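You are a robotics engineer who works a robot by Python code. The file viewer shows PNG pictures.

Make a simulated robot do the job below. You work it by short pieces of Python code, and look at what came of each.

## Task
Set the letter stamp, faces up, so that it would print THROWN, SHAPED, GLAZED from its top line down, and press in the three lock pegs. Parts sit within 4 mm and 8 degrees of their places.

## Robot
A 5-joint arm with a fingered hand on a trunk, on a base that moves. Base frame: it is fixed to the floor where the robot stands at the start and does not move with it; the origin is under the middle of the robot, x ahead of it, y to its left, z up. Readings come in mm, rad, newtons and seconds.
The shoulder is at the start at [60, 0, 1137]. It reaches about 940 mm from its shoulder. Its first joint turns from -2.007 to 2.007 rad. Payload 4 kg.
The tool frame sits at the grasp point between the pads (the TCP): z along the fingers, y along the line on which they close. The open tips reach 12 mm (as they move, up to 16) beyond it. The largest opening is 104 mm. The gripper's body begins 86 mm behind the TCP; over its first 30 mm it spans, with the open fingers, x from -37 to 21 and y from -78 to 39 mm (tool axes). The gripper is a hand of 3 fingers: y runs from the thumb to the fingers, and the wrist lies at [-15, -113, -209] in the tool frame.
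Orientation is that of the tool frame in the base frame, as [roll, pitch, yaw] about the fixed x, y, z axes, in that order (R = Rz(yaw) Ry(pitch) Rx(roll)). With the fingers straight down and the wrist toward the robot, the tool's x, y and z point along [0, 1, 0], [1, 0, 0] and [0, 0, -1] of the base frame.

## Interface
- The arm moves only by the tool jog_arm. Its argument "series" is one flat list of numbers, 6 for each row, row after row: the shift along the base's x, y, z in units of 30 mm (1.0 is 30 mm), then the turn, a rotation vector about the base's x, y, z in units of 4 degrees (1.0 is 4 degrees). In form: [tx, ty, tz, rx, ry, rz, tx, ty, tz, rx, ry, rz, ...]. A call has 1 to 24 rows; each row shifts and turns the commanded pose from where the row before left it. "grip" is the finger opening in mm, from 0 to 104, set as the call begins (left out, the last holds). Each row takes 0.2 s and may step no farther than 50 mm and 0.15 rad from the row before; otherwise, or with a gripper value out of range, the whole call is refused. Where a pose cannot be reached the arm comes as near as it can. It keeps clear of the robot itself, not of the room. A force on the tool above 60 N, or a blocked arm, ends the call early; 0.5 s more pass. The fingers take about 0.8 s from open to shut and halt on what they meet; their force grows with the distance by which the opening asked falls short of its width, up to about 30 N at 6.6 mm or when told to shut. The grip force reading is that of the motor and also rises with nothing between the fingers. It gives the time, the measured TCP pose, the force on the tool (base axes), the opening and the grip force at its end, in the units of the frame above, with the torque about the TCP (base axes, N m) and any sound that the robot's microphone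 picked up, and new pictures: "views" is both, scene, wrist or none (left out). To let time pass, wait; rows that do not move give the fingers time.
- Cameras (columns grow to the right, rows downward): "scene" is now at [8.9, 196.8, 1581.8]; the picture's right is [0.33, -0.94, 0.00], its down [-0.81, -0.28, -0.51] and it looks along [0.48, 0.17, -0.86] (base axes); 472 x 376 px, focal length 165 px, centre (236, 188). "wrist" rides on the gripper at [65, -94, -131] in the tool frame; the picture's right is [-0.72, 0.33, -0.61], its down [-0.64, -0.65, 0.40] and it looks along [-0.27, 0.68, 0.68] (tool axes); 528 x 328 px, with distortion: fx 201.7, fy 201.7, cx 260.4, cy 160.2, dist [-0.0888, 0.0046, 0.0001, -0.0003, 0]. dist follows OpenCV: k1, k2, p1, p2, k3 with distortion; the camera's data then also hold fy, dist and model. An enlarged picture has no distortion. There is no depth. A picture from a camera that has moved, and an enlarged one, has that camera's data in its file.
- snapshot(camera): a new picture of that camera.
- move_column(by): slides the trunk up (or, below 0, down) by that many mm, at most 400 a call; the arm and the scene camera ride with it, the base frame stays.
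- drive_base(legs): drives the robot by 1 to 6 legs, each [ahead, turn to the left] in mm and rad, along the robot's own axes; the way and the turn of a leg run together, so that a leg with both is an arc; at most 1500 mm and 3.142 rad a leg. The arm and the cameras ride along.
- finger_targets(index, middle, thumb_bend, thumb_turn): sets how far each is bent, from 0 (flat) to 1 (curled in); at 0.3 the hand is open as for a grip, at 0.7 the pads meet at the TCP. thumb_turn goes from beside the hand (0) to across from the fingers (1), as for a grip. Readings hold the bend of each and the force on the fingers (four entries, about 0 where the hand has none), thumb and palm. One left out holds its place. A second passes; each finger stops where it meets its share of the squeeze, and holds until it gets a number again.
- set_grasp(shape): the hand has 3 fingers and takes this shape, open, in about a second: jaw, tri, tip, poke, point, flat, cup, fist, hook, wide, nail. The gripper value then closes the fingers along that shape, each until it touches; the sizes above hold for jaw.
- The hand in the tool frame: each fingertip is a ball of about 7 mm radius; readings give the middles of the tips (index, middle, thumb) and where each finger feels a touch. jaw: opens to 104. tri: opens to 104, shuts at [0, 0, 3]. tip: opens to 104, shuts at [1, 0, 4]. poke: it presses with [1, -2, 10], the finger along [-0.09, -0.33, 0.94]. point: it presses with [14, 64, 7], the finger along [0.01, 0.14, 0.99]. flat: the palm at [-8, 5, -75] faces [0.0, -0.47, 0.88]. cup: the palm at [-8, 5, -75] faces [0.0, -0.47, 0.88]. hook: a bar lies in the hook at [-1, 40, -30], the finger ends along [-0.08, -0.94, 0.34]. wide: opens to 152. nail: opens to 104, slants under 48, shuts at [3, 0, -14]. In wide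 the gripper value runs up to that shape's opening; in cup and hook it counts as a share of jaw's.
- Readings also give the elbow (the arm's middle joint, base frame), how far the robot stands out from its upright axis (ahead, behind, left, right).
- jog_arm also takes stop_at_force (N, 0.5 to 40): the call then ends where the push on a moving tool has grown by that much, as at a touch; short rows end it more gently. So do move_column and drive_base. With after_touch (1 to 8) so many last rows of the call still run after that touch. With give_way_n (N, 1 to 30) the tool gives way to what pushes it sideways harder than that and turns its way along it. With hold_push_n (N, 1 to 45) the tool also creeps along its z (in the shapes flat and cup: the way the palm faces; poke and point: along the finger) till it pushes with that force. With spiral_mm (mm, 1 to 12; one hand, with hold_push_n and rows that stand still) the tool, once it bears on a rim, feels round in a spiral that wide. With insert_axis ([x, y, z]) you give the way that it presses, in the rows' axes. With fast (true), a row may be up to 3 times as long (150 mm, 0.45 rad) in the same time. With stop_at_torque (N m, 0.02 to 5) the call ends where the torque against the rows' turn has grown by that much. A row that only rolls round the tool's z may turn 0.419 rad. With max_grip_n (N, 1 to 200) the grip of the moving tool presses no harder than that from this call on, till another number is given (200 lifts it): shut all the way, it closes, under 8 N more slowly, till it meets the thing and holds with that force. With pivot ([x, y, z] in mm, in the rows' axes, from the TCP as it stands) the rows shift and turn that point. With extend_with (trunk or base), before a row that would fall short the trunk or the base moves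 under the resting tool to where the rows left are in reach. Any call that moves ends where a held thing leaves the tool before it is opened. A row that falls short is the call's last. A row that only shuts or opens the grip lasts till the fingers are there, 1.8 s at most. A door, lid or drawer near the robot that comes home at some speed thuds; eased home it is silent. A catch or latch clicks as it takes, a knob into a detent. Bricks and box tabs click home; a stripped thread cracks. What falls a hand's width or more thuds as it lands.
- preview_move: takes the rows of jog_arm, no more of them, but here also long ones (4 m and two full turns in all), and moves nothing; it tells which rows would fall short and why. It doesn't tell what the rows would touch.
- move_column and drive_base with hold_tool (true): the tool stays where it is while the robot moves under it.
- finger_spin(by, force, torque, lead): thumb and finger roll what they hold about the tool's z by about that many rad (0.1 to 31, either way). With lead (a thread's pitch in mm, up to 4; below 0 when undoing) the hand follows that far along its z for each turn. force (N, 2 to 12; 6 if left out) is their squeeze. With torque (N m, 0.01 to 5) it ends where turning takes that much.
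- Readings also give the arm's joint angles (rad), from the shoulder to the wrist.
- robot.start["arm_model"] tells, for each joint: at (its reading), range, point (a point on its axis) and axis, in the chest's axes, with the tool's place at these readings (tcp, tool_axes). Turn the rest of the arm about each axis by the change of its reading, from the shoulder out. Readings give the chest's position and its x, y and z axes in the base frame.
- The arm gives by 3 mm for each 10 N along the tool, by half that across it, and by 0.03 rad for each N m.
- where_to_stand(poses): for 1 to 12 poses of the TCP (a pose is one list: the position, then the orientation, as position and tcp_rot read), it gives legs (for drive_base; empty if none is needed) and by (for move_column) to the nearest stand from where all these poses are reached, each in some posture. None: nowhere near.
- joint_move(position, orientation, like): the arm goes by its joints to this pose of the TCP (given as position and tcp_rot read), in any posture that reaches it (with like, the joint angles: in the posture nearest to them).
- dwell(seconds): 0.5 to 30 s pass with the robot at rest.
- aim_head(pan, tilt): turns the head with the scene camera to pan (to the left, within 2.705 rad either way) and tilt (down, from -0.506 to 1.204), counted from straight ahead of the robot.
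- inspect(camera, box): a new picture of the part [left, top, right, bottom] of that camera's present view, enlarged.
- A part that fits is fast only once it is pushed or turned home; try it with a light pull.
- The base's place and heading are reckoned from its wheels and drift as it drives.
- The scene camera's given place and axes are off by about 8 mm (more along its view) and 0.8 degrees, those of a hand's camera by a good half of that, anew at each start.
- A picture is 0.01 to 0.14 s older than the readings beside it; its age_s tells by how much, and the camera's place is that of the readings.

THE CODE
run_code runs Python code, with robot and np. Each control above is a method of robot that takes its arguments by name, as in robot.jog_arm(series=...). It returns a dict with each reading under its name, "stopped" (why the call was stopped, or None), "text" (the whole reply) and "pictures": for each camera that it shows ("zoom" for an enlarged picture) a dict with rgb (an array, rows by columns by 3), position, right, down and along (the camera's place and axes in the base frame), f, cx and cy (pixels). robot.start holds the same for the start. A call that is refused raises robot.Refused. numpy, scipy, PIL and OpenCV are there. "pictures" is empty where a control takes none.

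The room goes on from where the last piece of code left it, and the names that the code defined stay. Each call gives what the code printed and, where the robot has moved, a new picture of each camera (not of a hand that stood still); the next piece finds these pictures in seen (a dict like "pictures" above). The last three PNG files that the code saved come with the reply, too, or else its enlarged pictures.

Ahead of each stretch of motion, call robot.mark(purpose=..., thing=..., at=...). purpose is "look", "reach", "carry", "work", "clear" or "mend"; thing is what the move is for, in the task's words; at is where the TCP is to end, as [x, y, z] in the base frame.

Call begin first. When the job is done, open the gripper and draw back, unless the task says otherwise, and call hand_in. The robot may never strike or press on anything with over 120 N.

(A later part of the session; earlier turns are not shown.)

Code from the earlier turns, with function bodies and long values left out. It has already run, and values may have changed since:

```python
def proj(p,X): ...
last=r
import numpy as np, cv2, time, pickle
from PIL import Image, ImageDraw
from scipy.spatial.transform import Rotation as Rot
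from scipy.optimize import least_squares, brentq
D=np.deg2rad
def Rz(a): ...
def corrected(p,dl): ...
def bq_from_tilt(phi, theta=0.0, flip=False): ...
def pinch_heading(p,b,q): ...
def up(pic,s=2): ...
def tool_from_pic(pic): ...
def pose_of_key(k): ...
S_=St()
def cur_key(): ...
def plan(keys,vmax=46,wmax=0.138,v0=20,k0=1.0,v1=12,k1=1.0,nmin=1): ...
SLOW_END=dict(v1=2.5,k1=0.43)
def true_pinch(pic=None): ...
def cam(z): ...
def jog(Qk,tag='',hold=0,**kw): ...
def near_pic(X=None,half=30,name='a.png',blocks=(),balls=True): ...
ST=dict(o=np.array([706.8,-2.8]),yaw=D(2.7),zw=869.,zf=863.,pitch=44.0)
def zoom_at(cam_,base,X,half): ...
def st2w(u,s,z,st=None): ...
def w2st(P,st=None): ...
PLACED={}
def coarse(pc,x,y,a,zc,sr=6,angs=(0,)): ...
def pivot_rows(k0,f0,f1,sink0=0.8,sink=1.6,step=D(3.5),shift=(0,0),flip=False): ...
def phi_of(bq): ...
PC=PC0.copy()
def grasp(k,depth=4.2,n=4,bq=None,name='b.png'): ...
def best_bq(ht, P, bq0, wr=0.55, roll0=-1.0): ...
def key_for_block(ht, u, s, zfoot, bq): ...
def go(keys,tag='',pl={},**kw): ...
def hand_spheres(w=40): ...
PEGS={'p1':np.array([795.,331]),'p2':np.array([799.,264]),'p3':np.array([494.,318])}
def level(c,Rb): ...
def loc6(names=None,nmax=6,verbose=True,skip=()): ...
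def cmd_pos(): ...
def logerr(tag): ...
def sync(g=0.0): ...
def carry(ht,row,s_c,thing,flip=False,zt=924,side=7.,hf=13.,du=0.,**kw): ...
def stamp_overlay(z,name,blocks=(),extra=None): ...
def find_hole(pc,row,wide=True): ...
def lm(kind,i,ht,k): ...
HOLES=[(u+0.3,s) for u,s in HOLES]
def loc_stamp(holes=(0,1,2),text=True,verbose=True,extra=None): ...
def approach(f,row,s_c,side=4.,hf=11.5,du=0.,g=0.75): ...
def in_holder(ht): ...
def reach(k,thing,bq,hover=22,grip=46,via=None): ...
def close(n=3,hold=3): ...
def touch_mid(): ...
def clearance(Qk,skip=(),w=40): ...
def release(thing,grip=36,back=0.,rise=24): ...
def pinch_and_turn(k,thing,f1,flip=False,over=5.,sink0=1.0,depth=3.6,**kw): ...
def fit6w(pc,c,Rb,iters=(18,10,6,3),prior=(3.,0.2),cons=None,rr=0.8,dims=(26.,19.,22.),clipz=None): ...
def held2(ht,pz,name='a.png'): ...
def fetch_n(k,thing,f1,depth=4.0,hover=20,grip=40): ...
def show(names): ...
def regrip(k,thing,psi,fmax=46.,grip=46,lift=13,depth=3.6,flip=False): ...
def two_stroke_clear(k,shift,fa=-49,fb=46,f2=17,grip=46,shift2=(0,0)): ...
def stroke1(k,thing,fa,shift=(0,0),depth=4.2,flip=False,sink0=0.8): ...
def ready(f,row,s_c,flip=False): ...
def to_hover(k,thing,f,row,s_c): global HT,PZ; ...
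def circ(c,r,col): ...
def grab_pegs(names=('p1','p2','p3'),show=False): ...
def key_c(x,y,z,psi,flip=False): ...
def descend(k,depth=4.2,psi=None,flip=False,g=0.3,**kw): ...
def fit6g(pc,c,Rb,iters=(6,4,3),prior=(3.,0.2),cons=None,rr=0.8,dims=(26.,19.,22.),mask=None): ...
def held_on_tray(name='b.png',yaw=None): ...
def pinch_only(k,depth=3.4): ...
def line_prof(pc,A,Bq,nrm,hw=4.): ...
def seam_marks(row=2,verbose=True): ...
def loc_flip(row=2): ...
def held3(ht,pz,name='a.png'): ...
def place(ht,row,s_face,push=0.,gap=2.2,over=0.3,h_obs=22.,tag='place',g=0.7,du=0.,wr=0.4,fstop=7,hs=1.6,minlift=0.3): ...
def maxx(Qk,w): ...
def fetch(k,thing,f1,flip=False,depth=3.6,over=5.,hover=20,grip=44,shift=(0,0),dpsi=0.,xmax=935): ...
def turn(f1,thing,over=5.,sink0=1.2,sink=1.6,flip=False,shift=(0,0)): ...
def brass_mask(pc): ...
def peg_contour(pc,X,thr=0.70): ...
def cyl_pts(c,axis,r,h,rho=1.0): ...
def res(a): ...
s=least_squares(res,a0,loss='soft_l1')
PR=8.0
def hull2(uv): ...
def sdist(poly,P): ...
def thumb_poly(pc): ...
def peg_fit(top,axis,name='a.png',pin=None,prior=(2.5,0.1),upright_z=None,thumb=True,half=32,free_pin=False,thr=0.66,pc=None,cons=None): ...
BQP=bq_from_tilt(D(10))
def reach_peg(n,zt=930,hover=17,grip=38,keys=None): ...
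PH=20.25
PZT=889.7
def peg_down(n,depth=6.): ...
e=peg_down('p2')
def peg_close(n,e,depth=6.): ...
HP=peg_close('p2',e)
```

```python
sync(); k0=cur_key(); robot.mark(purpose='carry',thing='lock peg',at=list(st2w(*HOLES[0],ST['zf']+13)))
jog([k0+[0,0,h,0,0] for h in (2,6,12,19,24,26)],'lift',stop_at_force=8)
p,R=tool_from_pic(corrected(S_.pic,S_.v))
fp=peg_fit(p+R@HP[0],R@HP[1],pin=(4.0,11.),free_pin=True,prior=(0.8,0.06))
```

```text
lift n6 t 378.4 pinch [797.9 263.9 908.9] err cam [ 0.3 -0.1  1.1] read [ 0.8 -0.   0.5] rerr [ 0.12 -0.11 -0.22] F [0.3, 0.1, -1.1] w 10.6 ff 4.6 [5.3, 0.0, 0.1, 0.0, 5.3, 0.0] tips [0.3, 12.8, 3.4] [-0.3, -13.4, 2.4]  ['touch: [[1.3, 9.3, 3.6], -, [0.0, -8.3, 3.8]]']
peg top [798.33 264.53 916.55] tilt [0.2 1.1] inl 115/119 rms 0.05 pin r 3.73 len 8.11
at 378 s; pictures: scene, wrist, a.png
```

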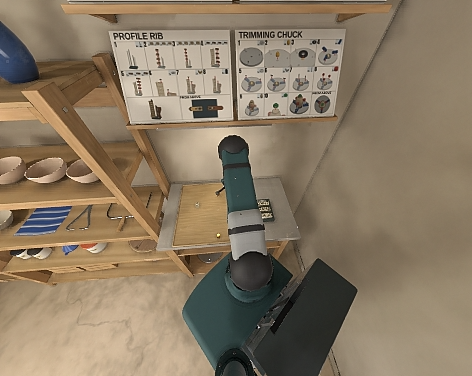

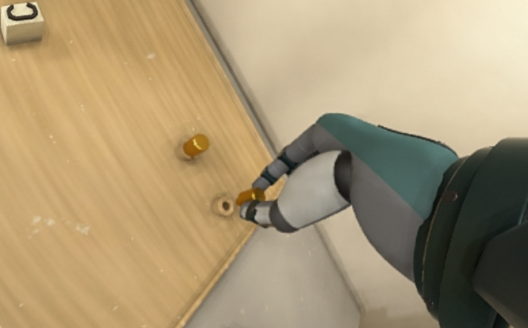

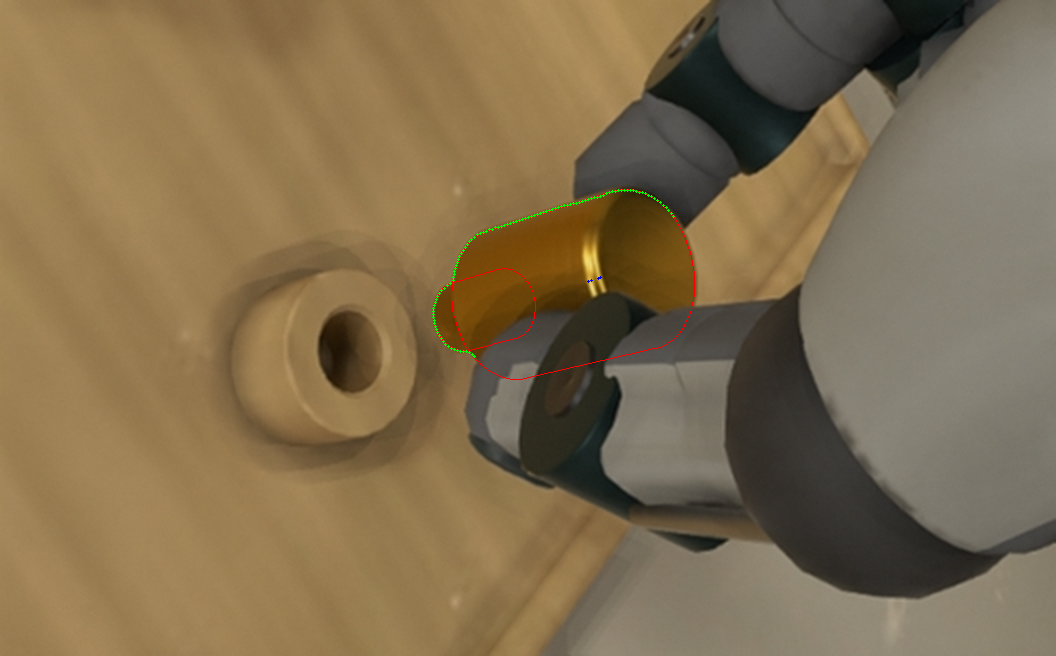

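```python
PIN=(3.75,8.1); PL=8.3
def bq_for_axis(ax):
    v=-np.array(ax); return np.array(bq_from_tilt(np.arctan2(v[0],v[2]),np.arcsin(v[1])))
def key_for_peg(hp,row,h,bq,ds=0.,du=0.):
    X=st2w(HOLES[row][0]+du,HOLES[row][1]+ds,ST['zf']+h); tip=hp[0]-hp[1]*(PH+PL); k=np.r_[X+[0,0,20],bq]
    for _ in range(3):
        p,R=pose_of_key(k); k[:3]+=X-(p+R@tip)
    return k
def peg_state(hp,row):
    p,R=tool_from_pic(corrected(S_.pic,S_.v)); ax=R@hp[1]; tip=w2st(p+R@(hp[0]-hp[1]*(PH+PL)))-[*HOLES[row],ST['zf']]
    print('pin tip from hole (u,s,h)',tip.round(2),'tilt',np.degrees(Rz(-ST['yaw'])@ax)[:2].round(1)); return tip
def peg_held(hp,name='a.png',pin=PIN):
    p,R=tool_from_pic(corrected(S_.pic,S_.v)); z0=hp[0][2]; yc=touch_mid()
    def cons(c,ax):
        cl=R.T@(c-p); al=R.T@ax; m=cl+al*(PC[2]-cl[2])/al[2]
        return [(cl[2]-z0)/0.6,(m[0]-0.4)/0.6,(m[1]-yc)/0.9]
    fp=peg_fit(p+R@hp[0],R@hp[1],pin=pin,prior=(2.,0.08),cons=cons,name=name); ht=(R.T@(fp['c']-p),R.T@fp['ax'])
    print('in tool: top',ht[0].round(2),'axis',ht[1].round(3),'axis at pinch level',(ht[0]+ht[1]*(PC[2]-ht[0][2])/ht[1][2]).round(2),'touch mid %.1f'%yc); return ht
def carry_peg(hp,row,zt=918,h=9.,ds=3.,lift=0.,via=None):
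    sync(); k0=cur_key(); bq=bq_for_axis(hp[1]); kh=key_for_peg(hp,row,h,bq,ds=ds); print('bq',np.degrees(bq).round(1),'heading %.1f'%np.degrees(pinch_heading(kh[:3],*bq)))
    robot.mark(purpose='carry',thing='lock peg',at=list(key_for_peg(hp,row,-PL,bq)[:3]))
    dxy=kh[:2]-k0[:2]; e=dxy/np.linalg.norm(dxy); ka=k0+[0,0,lift,0,0]
    keys=([k0+[0,0,lift*0.6,0,0],ka] if lift else [])+[np.r_[k0[:2]+e*40,zt,k0[3:]] if via is None else np.r_[via,k0[3:]],np.r_[kh[:2]-e*45,zt-2,bq],np.r_[kh[:2]-e*7,kh[2]+8,bq],kh]
    pl=dict(v0=3 if lift else 10,k0=0.7 if lift else 1.0,v1=2.5,k1=0.55); print(clearance(plan([k0]+keys,**pl)[3:],w=16))
    return go(keys,'carry',pl=pl)
del PEGS['p2']
HP=peg_held(HP,name=None)
carry_peg(HP,0); loc_stamp(); HP=peg_held(HP); peg_state(HP,0)
stamp_overlay(zoom_at('wrist',S_.pic,st2w(*HOLES[0],ST['zf']+10),40),'c.png',blocks=[PLACED['N']])
```

```text
peg top [798.59 264.45 916.31] tilt [0.2 1.1] inl 115/117 rms 0.06 pin r 3.75 len 8.10
in tool: top [-0.62 -0.54 -3.79] axis [-0.157  0.013 -0.988] axis at pinch level [ 0.55 -0.64  3.6 ] touch mid 0.4
bq [ 51.4 -14.5] heading 3.4
{'floor': (29.7, 0), '@N': (7.7, 4)}
carry n9 t 380.4 pinch [695.2 125.5 897.8] err cam [ 0.1 -0.9  1.4] read [-0.4  0.   1.1] rerr [ 0.14 -0.27 -0.39] F [-0.1, -0.7, 0.1] w 10.6 ff 5.4 [5.3, 0.0, 0.0, 0.0, 5.2, 0.1] tips [0.3, 12.8, 3.4] [-0.3, -13.4, 2.4]  ['touch: [[0.9, 8.2, 3.5], -, [-0.1, -7.6, 3.3]]']
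loc ['h0', 'h1', 'h2'] [-0.48  0.18 -1.85] [-0.   -0.01  0.  ] res 0.3 0.22 pinch [ -2.12 129.08 898.47] err [-1.51 -0.    2.13]
peg top [694.32 126.09 905.88] tilt [-0.3  0.2] inl 107/110 rms 0.14 pin r 3.75 len 8.10
in tool: top [-0.97 -0.52 -3.67] axis [-0.151  0.012 -0.989] axis at pinch level [ 0.13 -0.61  3.6 ] touch mid 0.3
pin tip from hole (u,s,h) [-1.38  2.51 11.07] tilt [-0.3  0.2]
at 380 s; pictures: scene, wrist, a.png, c.png
```

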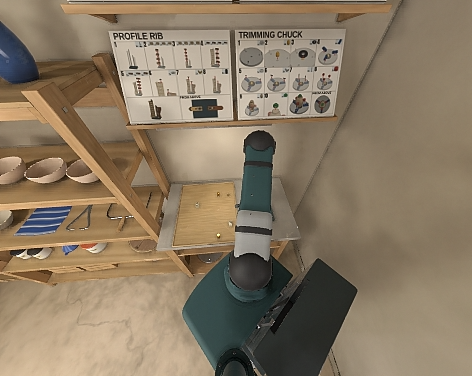

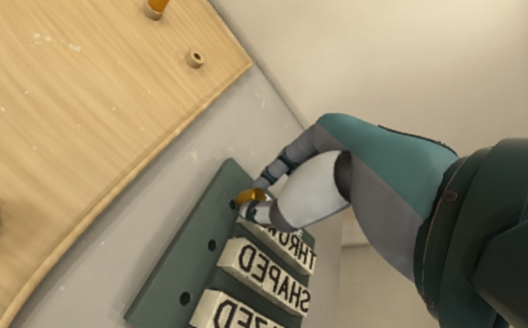

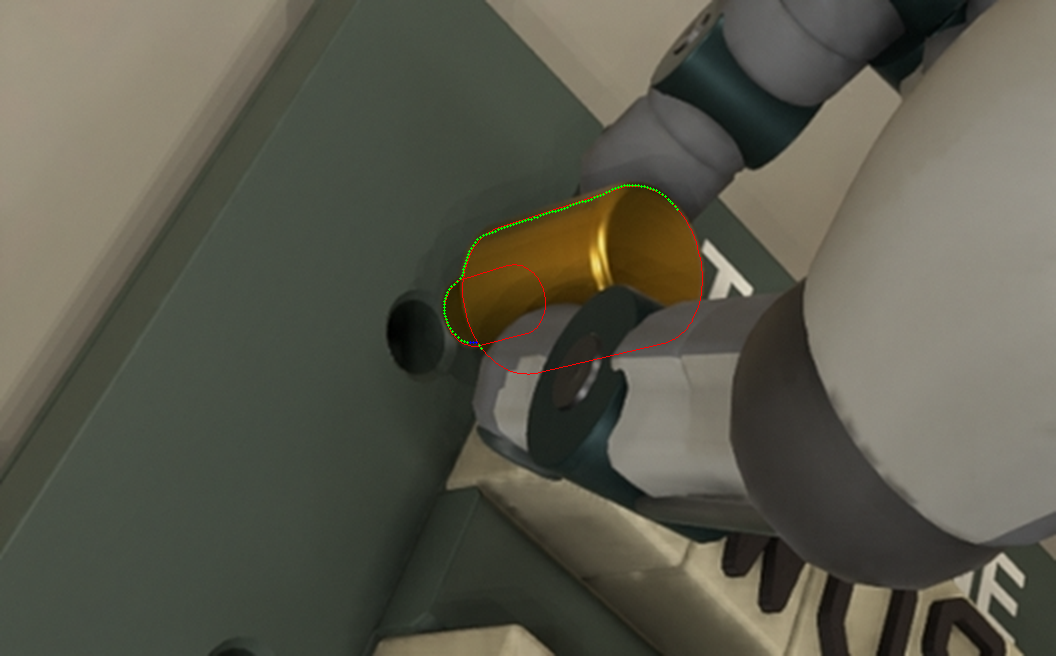

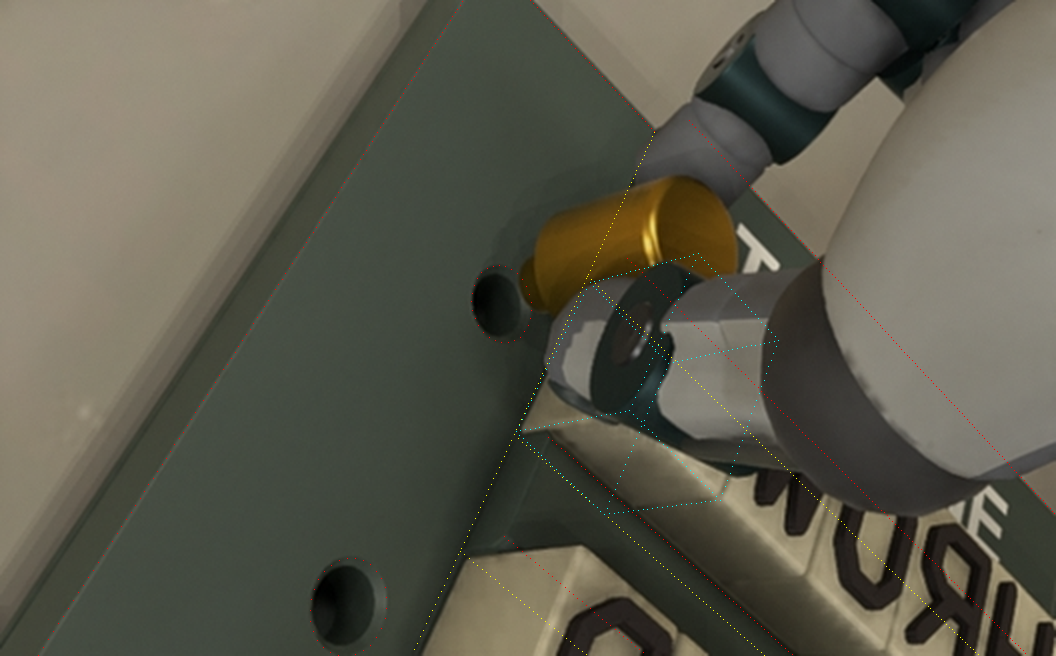

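```python
def peg_insert(hp,row,g=0.75,fstop=4):
    sync(g); bq=bq_for_axis(hp[1]); h0=peg_state(hp,row)[2]
    hs=[h for h in (7.,4.2,2.2,0.6,-1,-2.8,-4.8,-6.8,-8.6) if h<h0-1.5]
    r=jog([key_for_peg(hp,row,h,bq) for h in hs],'insert',hold=1,stop_at_force=fstop); return r
r=peg_insert(HP,0); loc_stamp(holes=(1,2)); peg_state(HP,0); near_pic(half=30)
```

```text
pin tip from hole (u,s,h) [-1.38  2.51 11.07] tilt [-0.3  0.2]
insert n10 t 382.4 pinch [696.9 124.  885.4] err cam [1.8 0.2 6.6] read [ 1.1 -0.3  6.4] rerr [-0.04 -0.1  -0.08] F [-2.1, 0.2, 1.7] w 10.6 ff 5.1 [4.8, 0.1, 0.0, 0.0, 6.6, 0.0] tips [0.3, 12.8, 3.4] [1.3, -13.4, 3.1] STOP stopped in row 7: the force on the tool changed by as much as was asked; the commanded pose now lies on the row's line, as far along as the tool got ['touch: [[0.5, 7.6, 3.5], -, [-0.5, -8.5, 3.4]]', "stopped in row 7: the force on the tool changed by as much as was asked; the commanded pose now lies on the row's line, as far along as the tool got"]
loc ['h1', 'h2'] [ 0.14  0.59 -1.68] [-0.   -0.03 -0.04] res 1.2 0.79 pinch [-4.1000e-01  1.2673e+02  8.8633e+02] err [0.23 0.23 7.52]
pin tip from hole (u,s,h) [ 0.25  0.21 -1.08] tilt [-0.1  0.1]
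at 382 s; pictures: scene, wrist, a.png
```

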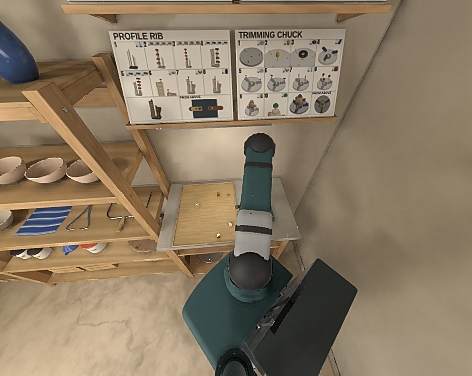

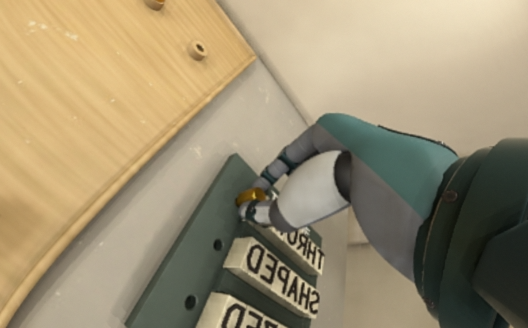

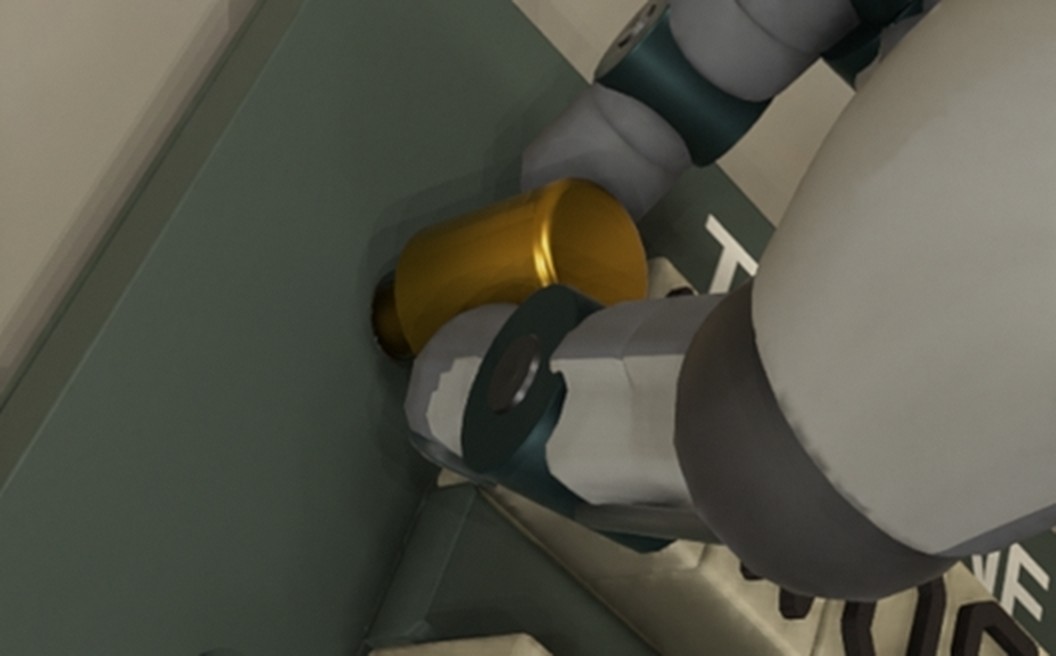

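```python
robot.mark(purpose='work',thing='press in the lock peg',at=list(st2w(*HOLES[0],ST['zf']+13)))
sync(); k0=cur_key(); print('cmd',k0[:3].round(2)); d=np.r_[st2w(-0.6,-0.1,0)-st2w(0,0,0),0,0]
Qk=[k0+d+[0,0,-h,0,0] for h in (0.0,0.5,1.5,2.8,4.2,5.6,7,8.4,9.8,11.2)]
r=jog(Qk,'press',hold=1,stop_at_force=14,grip=0,max_grip_n=15); print(r['text'][:0]); loc_stamp(holes=(1,2)); peg_state(HP,0); near_pic(half=30)
```

```text
cmd [696.11 124.12 885.17]
press n11 t 384.7 pinch [696.7 122.4 878.6] err cam [ 1.2 -1.6  4.6] read [ 0.4 -0.7  4.2] rerr [-0.01 -0.17 -0.06] F [-6.3, -2.1, 9.7] w 11.4 ff 15.0 [13.0, 0.1, 0.1, 0.0, 18.7, 0.0] tips [0.9, 11.0, 3.5] [3.7, -15.0, 2.7]  ['touch: [[0.0, 7.5, 3.0], -, [3.5, -9.8, 4.0]]', 'heard: snap']

loc ['h1', 'h2'] [-0.52 -0.21 -1.15] [-0.   -0.    0.02] res 0.3 0.24 pinch [3.0000e-02 1.2595e+02 8.7898e+02] err [ 0.31 -0.72  5.01]
pin tip from hole (u,s,h) [ 0.73 -0.55 -8.43] tilt [-0.2  0. ]
at 385 s; pictures: scene, wrist, a.png
```

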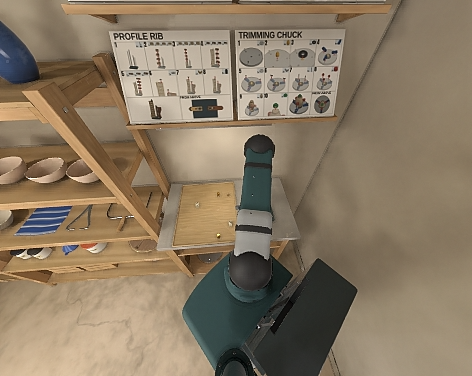

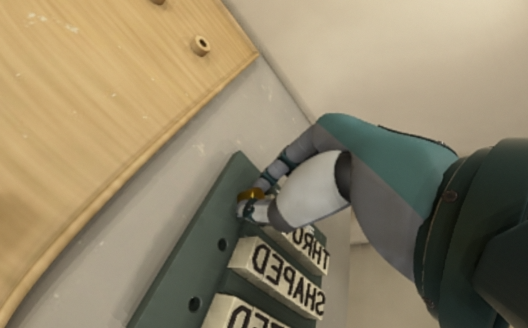

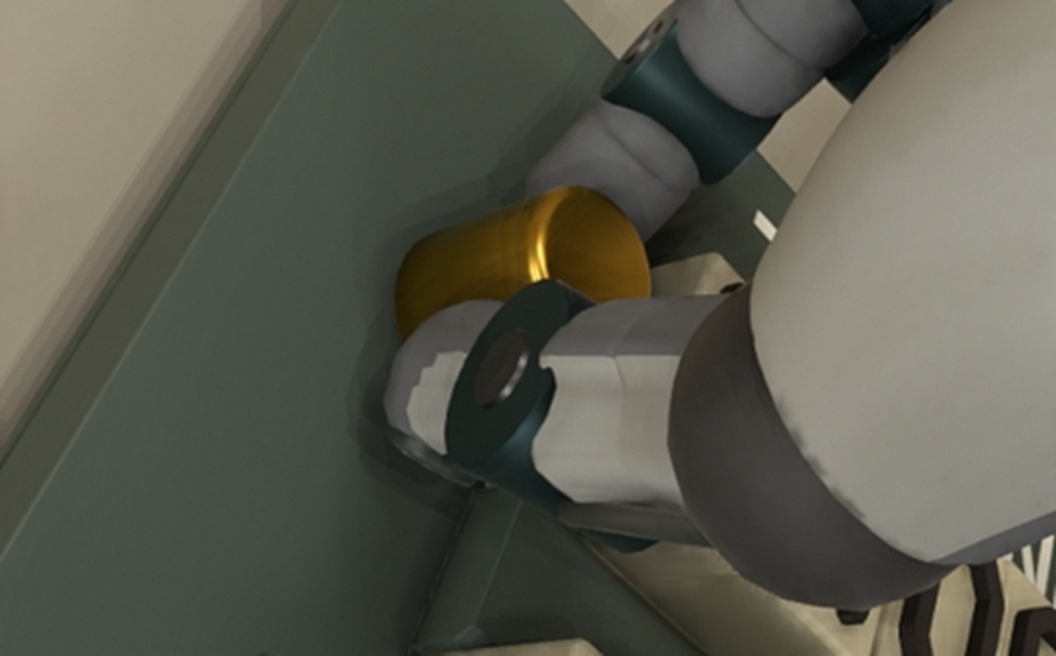

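```python
def peg_pull(row,extra=2.0):
    sync(); k0=cur_key(); F=np.array(last['wrist_force']); up_=F[2]*0.42+extra; d=np.r_[F[0]*0.13,F[1]*0.13,0,0,0]
    robot.mark(purpose='work',thing='try the lock peg with a light pull',at=list(k0[:3]+[0,0,up_]))
    r=jog([k0+d*min(1,1.5*t)+[0,0,up_*t,0,0] for t in (0.45,0.8,1.)],'pull',hold=2,grip=0,max_grip_n=7); return r
r=peg_pull(0); loc_stamp(holes=(1,2)); near_pic(half=30)
fp=peg_fit(st2w(*HOLES[0],ST['zf']+PH),[0,0,1],prior=(1.,0.03),name='b.png',cons=lambda c,ax:(c[:2]-st2w(*HOLES[0],0)[:2])/0.2); print('top above plate',fp['c'][2]-ST['zf'])
```

```text
pull n5 t 385.8 pinch [694.6 122.1 879.5] err cam [-0.3 -1.7 -0.7] read [-0.2 -1.8 -0.5] rerr [-0.16 -0.17 -0.13] F [-2.5, 0.2, -1.4] w 9.1 ff 7.0 [6.5, 0.0, 0.1, 0.0, 8.6, 0.0] tips [-0.6, 12.0, 4.0] [2.5, -14.2, 3.7]  ['mean force: [-2.25, 0.43, -0.69]', 'touch: [[1.6, 8.0, 3.5], -, [2.3, -9.0, 4.1]]']
loc ['h1', 'h2'] [ 0.04 -0.82 -0.13] [0.01 0.02 0.03] res 0.6 0.41 pinch [-8.0000e-01  1.2543e+02  8.7990e+02] err [ 0.08 -1.06 -0.27]
peg top [695.88 123.45 886.31] tilt [1.4 0.2] inl 93/103 rms 0.10 
top above plate 20.047292264392695
at 386 s; pictures: scene, wrist, a.png, b.png
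```

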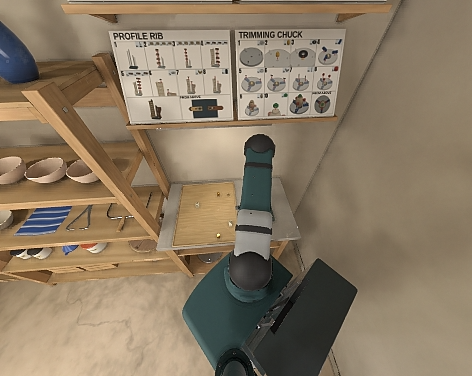

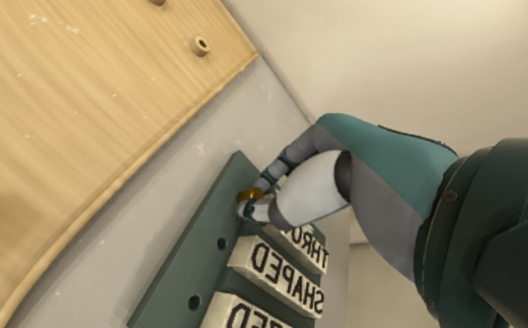

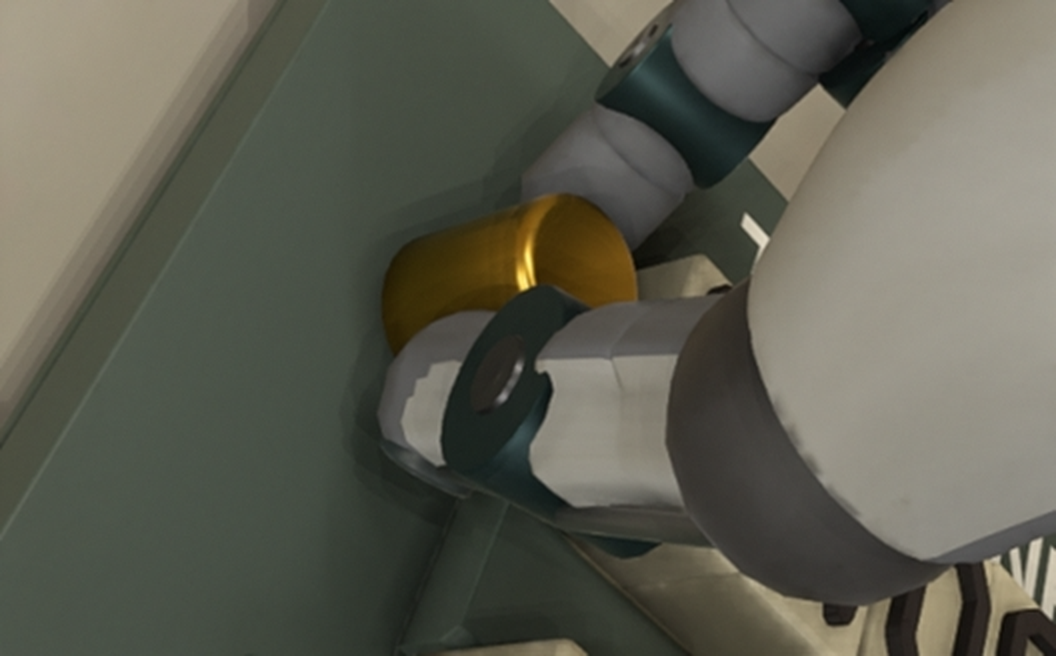

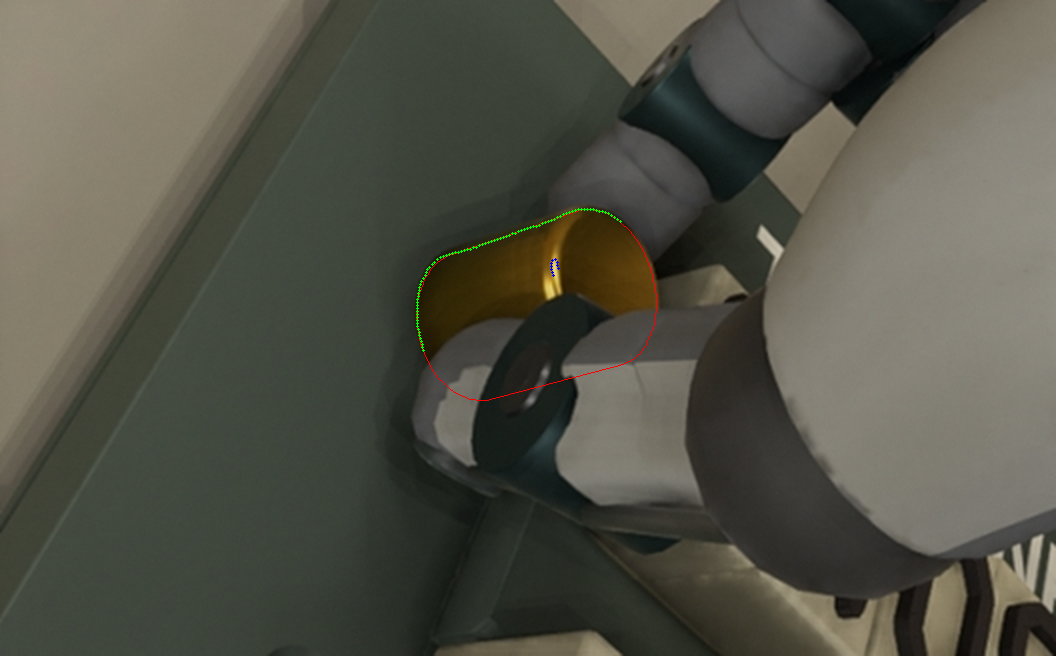

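```python
sync(); k0=cur_key(); r=jog([k0+[-0.2,0,1.3,0,0]],'pull',hold=2); loc_stamp(holes=(1,2))
def peg_home(row,name='b.png',thumb=True):
    fp=peg_fit(st2w(*HOLES[row],ST['zf']+PH),[0,0,1],prior=(1.,0.03),name=name,thumb=thumb,cons=lambda c,ax:(c[:2]-st2w(*HOLES[row],0)[:2])/0.2); print('top above plate %.2f'%(fp['c'][2]-ST['zf'])); return fp['c'][2]-ST['zf']
peg_home(0)
```

```text
pull n3 t 386.5 pinch [694.5 122.1 879.9] err cam [-0.1 -1.9 -1.2] read [ 0.1 -2.  -1. ] rerr [-0.16 -0.17 -0.16] F [-0.4, 1.7, -5.6] w 9.8 ff 6.8 [6.1, 0.1, 0.0, 0.0, 7.1, 0.0] tips [0.0, 13.2, 3.7] [3.7, -14.2, 3.0]  ['mean force: [-1.02, 0.82, -5.04]', 'touch: [[0.2, 8.6, 4.6], -, [2.1, -8.7, 3.9]]']
loc ['h1', 'h2'] [ 0.22 -0.86 -0.63] [ 0.02 -0.01 -0.01] res 0.5 0.37 pinch [ -1.16 125.59 880.72] err [ 0.07 -1.13 -0.36]
peg top [695.86 123.4  886.44] tilt [1.4 0.3] inl 85/85 rms 0.11 
top above plate 20.18
at 387 s; pictures: scene, wrist, b.png
```

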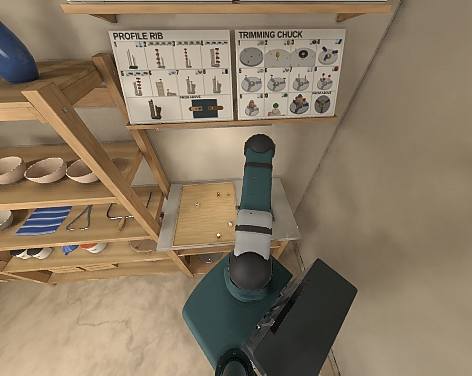

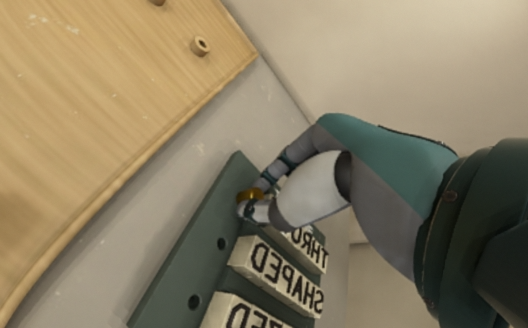

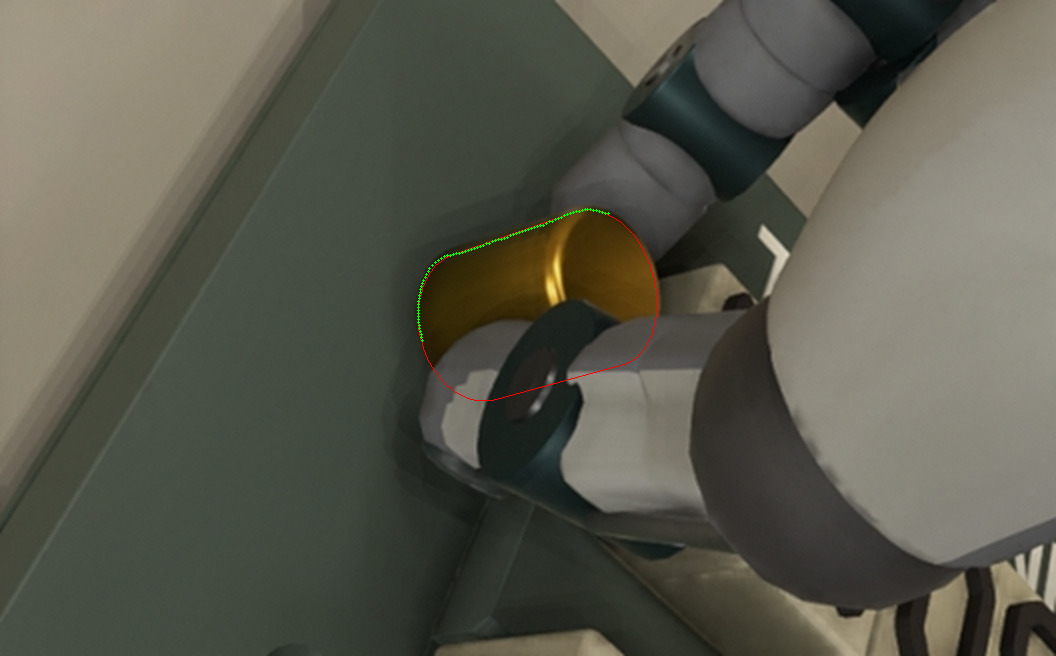

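```python
PEGS['h0']=st2w(*HOLES[0],0)[:2]
def leave_to_peg(n,row,zt=928,hover=17,grip=36,mid=None):
    sync(); k0=cur_key(); robot.mark(purpose='clear',thing='lock peg',at=[k0[0],k0[1]+3,k0[2]+24])
    jog([k0+[0,y_,h,0,0] for y_,h in ((0,-0.8),(0,1.5),(0.5,8),(1.5,18),(3,25))],'release',grip=grip-4)
    loc_stamp(holes=[r_ for r_ in range(3) if 'h%d'%r_ not in PEGS]); peg_home(row,'b.png')
leave_to_peg('p1',0)
reach_peg('p1',zt=926)
e=peg_down('p1')
```

```text
release n5 t 388.8 pinch [694.6 127.7 907.6] err cam [-0.1  1.1  1.4] read [0.5 0.1 0.7] rerr [ 0.22 -0.21 -0.09] F [0.1, 0.2, 0.4] w 30.9 ff 0.1 [0.0, 0.1, 0.0, 0.0, 0.0, 0.0] tips [-0.3, 23.1, 4.0] [0.1, -24.0, 3.9]  []
loc ['h1', 'h2'] [ 0.25 -0.25  0.12] [0.   0.02 0.01] res 0.4 0.26 pinch [-6.5000e-01  1.3041e+02  9.0777e+02] err [0.28 1.03 1.57]
peg top [695.94 123.51 886.65] tilt [ 1.4 -1.2] inl 134/170 rms 0.10 
top above plate 20.38
{'floor': (39.9, 0)}
to p1 n9 t 390.9 pinch [793.9 328.9 904.8] err cam [-0.1 -0.8 -1.9] read [ 1.9 -0.5 -1.3] rerr [ 0.15 -0.09 -0.36] F [-0.1, 0.1, 0.1] w 35.7 ff 0.1 [0.1, 0.0, 0.0, 0.0, 0.0, 0.1] tips [0.3, 26.1, 3.5] [0.0, -26.6, 3.3]  []
peg top [792.22 329.81 889.71] tilt [ 0. -0.] inl 212/212 rms 0.10 
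pinch - peg top [ 1.7 -0.9 15.1]
down n4 t 392.1 pinch [793.6 329.1 884. ] err cam [ 0.4 -0.8 -0.4] read [ 0.3 -1.3 -0.9] rerr [ 0.09 -0.04 -0.32] F [0.1, 0.1, -0.1] w 35.7 ff 0.0 [0.0, 0.0, 0.0, 0.0, 0.0, 0.0] tips [0.3, 26.1, 3.5] [0.0, -26.6, 3.3]  []
peg top [793.7  329.64 889.71] tilt [0. 0.] inl 180/180 rms 0.11 
pinch - peg top: along -0.3 left -0.4 z -5.7
at 392 s; pictures: scene, wrist, b.png, a.png
```

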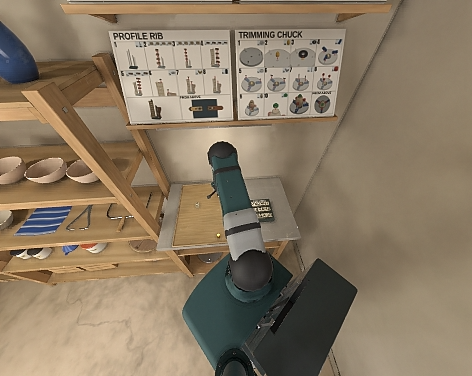

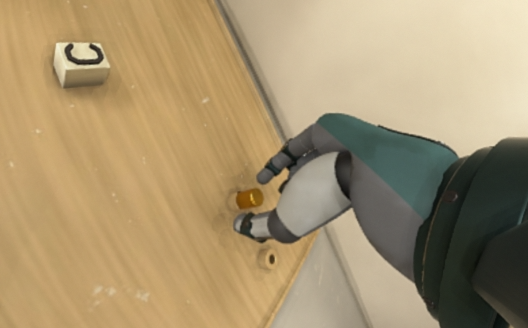

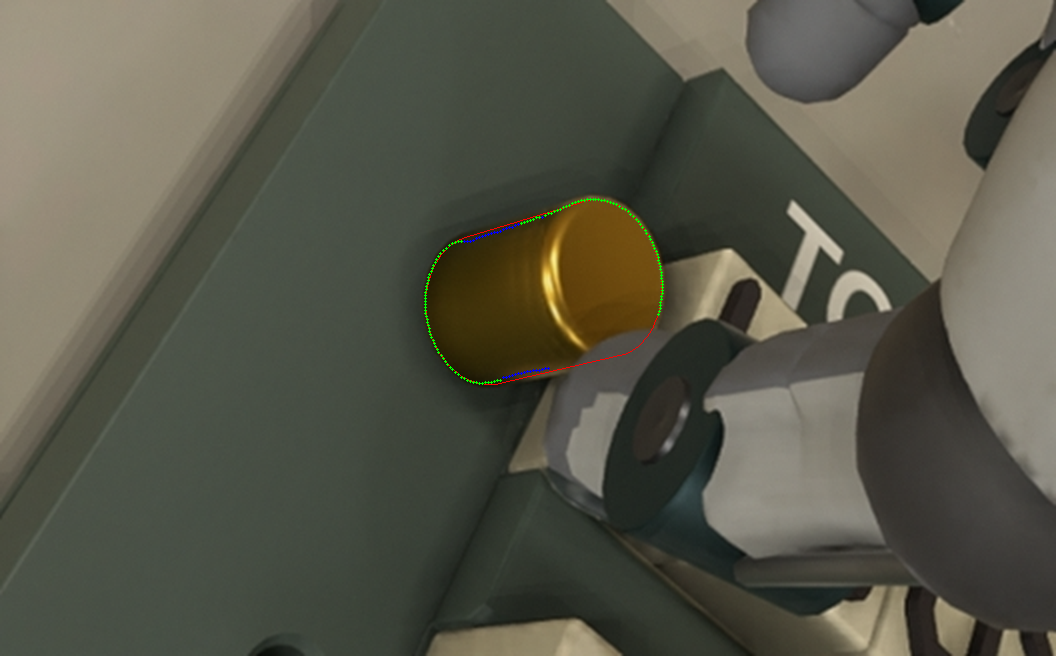

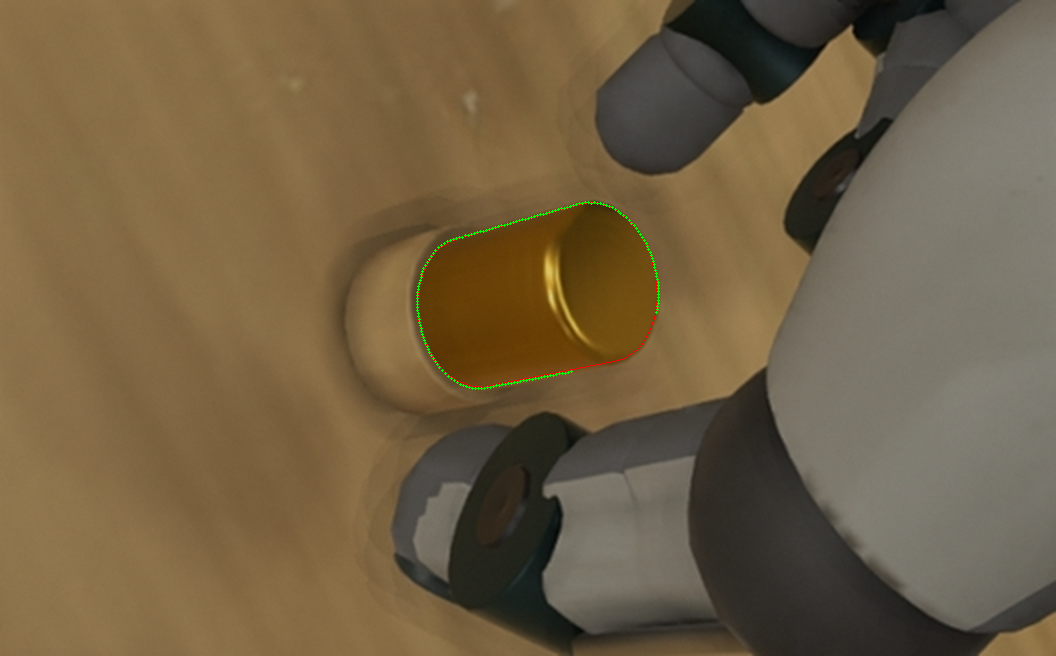

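```python
HP=peg_close('p1',e)
m=HP[0]+HP[1]*(PC[2]-HP[0][2])/HP[1][2]; assert abs(m[0]-0.4)<1.8
del PEGS['p1']
carry_peg(HP,1,lift=20,zt=916,h=8,ds=2.5); loc_stamp(holes=(1,2)); HP=peg_held(HP); peg_state(HP,1)
stamp_overlay(zoom_at('wrist',S_.pic,st2w(*HOLES[1],ST['zf']+10),40),'c.png',blocks=[PLACED['D2']])
```

```text
close n5 t 394.2 pinch [794.1 330.9 884.1] err cam [0.7 0.6 0.1] read [ 0.5  0.1 -0.7] rerr [ 0.25 -0.12 -0.36] F [0.1, 1.2, -0.4] w 10.1 ff 5.1 [6.0, 0.0, 0.0, 0.0, 5.9, 0.1] tips [0.2, 11.8, 4.0] [-0.5, -15.4, 3.2]  ['mean force: [-0.07, -0.1, 0.32]', 'touch: [[0.2, 6.9, 4.1], -, [0.0, -9.8, 3.1]]']
peg top [794.53 329.82 889.73] tilt [-0.  -0.9] inl 106/110 rms 0.04 
in tool: top [-1.75 -1.45 -1.73] axis [-0.185 -0.004 -0.983] axis at pinch level [-0.75 -1.43  3.6 ] touch mid -1.3
bq [ 51.9 -17.4] heading 4.9
{'floor': (30.3, 0), 'h0': (9.1, 0)}
carry n13 t 397.3 pinch [652.  124.3 897.4] err cam [ 0.4 -0.5  0.3] read [-0.6 -0.3  1.2] rerr [ 0.07 -0.22 -0.22] F [-0.2, -0.4, -0.7] w 10.3 ff 5.2 [5.7, 0.0, 0.1, 0.1, 5.8, 0.1] tips [0.2, 11.8, 4.0] [-0.5, -15.4, 3.2]  ['touch: [[0.1, 7.0, 3.6], -, [-0.3, -10.0, 3.4]]']
loc ['h2'] [-0.5   0.28 -0.46] [-0.01 -0.01  0.  ] res 0.1 0.04 pinch [-44.4  129.51 897.24] err [-0.3  -0.24  0.06]
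peg top [650.67 123.54 903.2 ] tilt [-1.9  1.8] inl 93/110 rms 0.13 pin r 3.75 len 8.10
in tool: top [-1.59 -2.11 -2.09] axis [-0.149 -0.03  -0.988] axis at pinch level [-0.73 -1.94  3.6 ] touch mid -1.3
pin tip from hole (u,s,h) [-0.11  1.5   8.42] tilt [-1.8  1.9]
at 397 s; pictures: scene, wrist, a.png, c.png
```

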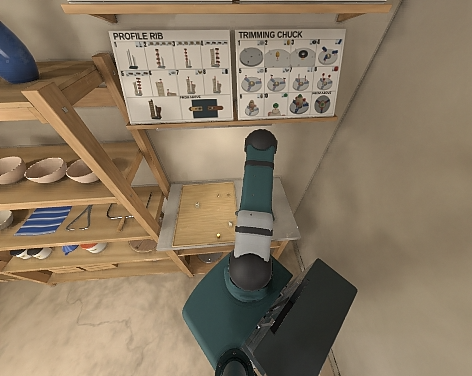

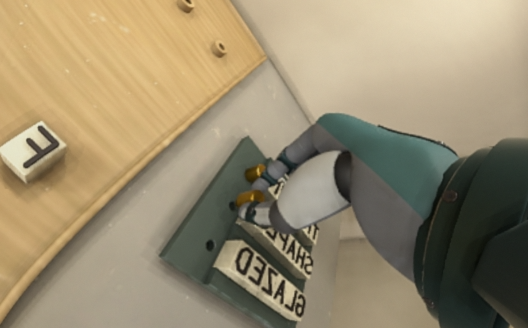

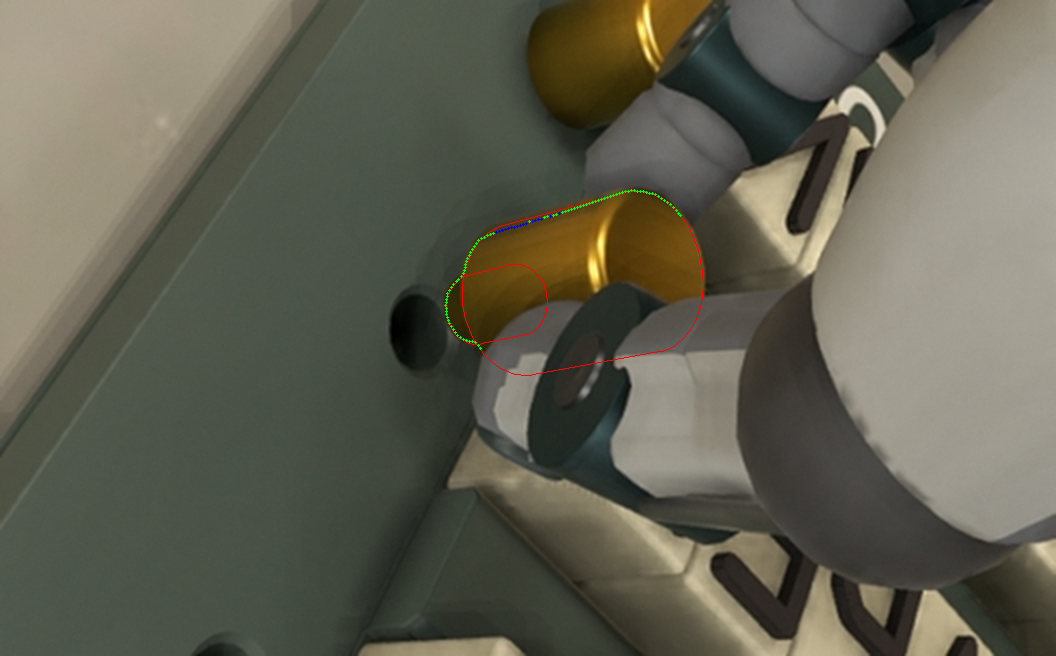

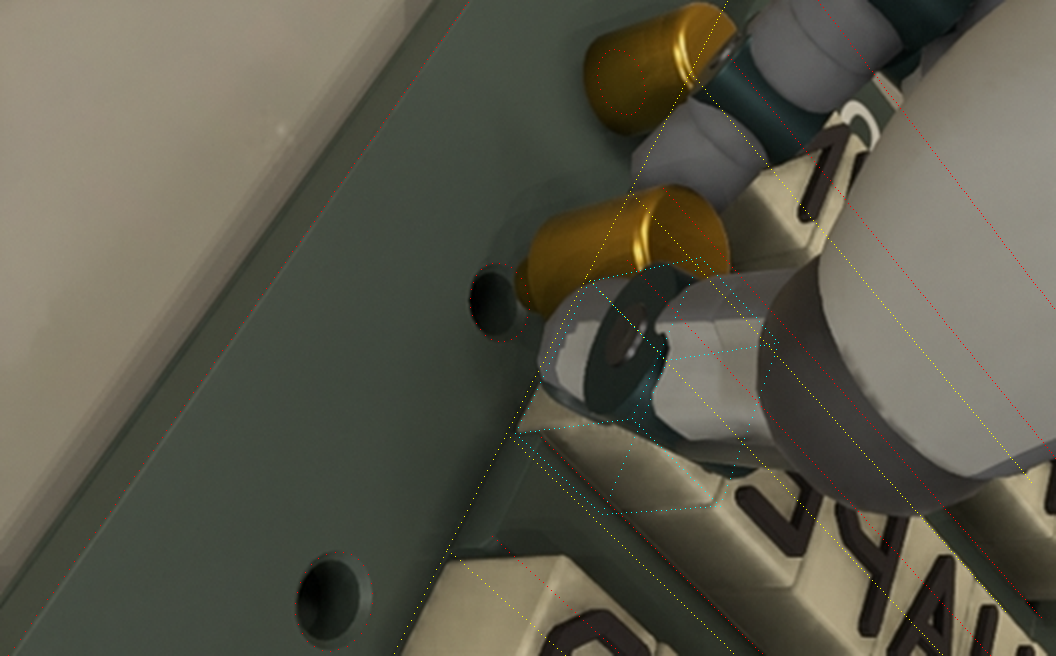

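```python
def peg_held(hp,name='a.png',pin=PIN,thr=0.42):
    p,R=tool_from_pic(corrected(S_.pic,S_.v)); z0=hp[0][2]; yc=touch_mid(); m0=hp[0]+hp[1]*(PC[2]-hp[0][2])/hp[1][2]
    def cons(c,ax):
        cl=R.T@(c-p); al=R.T@ax; m=cl+al*(PC[2]-cl[2])/al[2]
        return [(cl[2]-z0)/0.6,(m[0]-0.5*(0.4+m0[0]))/0.6,(m[1]-0.5*(yc+m0[1]))/0.7]
    fp=peg_fit(p+R@hp[0],R@hp[1],pin=pin,prior=(2.,0.05),cons=cons,name=name,thr=thr); ht=(R.T@(fp['c']-p),R.T@fp['ax'])
    print('in tool: top',ht[0].round(2),'axis',ht[1].round(3),'axis at pinch level',(ht[0]+ht[1]*(PC[2]-ht[0][2])/ht[1][2]).round(2),'touch mid %.1f'%yc); return ht
HP0=(np.array([-1.75,-1.45,-1.73]),np.array([-0.185,-0.004,-0.983]))
peg_state(HP0,1)
for thr in (0.5,0.4,0.33): HP=peg_held(HP0,thr=thr); peg_state(HP,1)
z=zoom_at('wrist',S_.pic,st2w(*HOLES[1],ST['zf']),16); pc=cam(z); print(find_hole(pc,1),HOLES[1])
im=up(pc); d=ImageDraw.Draw(im); t=np.linspace(0,6.28,90)
for uu,vv in (proj(pc,st2w(HOLES[1][0]+5.3*np.cos(t),HOLES[1][1]+5.3*np.sin(t),ST['zf']))+.5)*2: d.point((uu,vv),fill=(255,0,0))
Image.fromarray(np.clip(np.array(im)*2.0,0,255).astype(np.uint8)).save('b.png')
```

```text
pin tip from hole (u,s,h) [-0.21  2.3   8.06] tilt [-0.2 -0.1]
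peg top [650.96 123.68 903.01] tilt [-1.3  1.8] inl 111/111 rms 0.07 pin r 3.75 len 8.10
in tool: top [-1.44 -1.81 -1.92] axis [-0.15  -0.02  -0.989] axis at pinch level [-0.6 -1.7  3.6] touch mid -1.3
pin tip from hole (u,s,h) [-0.08  1.64  8.21] tilt [-1.2  1.9]
peg top [651.04 123.81 903.03] tilt [-1.   1.8] inl 112/112 rms 0.08 pin r 3.75 len 8.10
in tool: top [-1.32 -1.73 -1.96] axis [-0.152 -0.015 -0.989] axis at pinch level [-0.47 -1.64  3.6 ] touch mid -1.3
pin tip from hole (u,s,h) [-0.16  1.81  8.22] tilt [-0.9  1.8]
peg top [651.08 123.87 903.01] tilt [-0.9  1.6] inl 109/112 rms 0.08 pin r 3.75 len 8.10
in tool: top [-1.26 -1.67 -1.96] axis [-0.154 -0.013 -0.988] axis at pinch level [-0.39 -1.6   3.6 ] touch mid -1.3
pin tip from hole (u,s,h) [-0.18  1.93  8.21] tilt [-0.8  1.7]
(array([-44.36589031, 126.24328808,   5.24603548]), np.int64(24)) (-44.09, 126.12)
at 397 s; pictures: a.png, b.png
```

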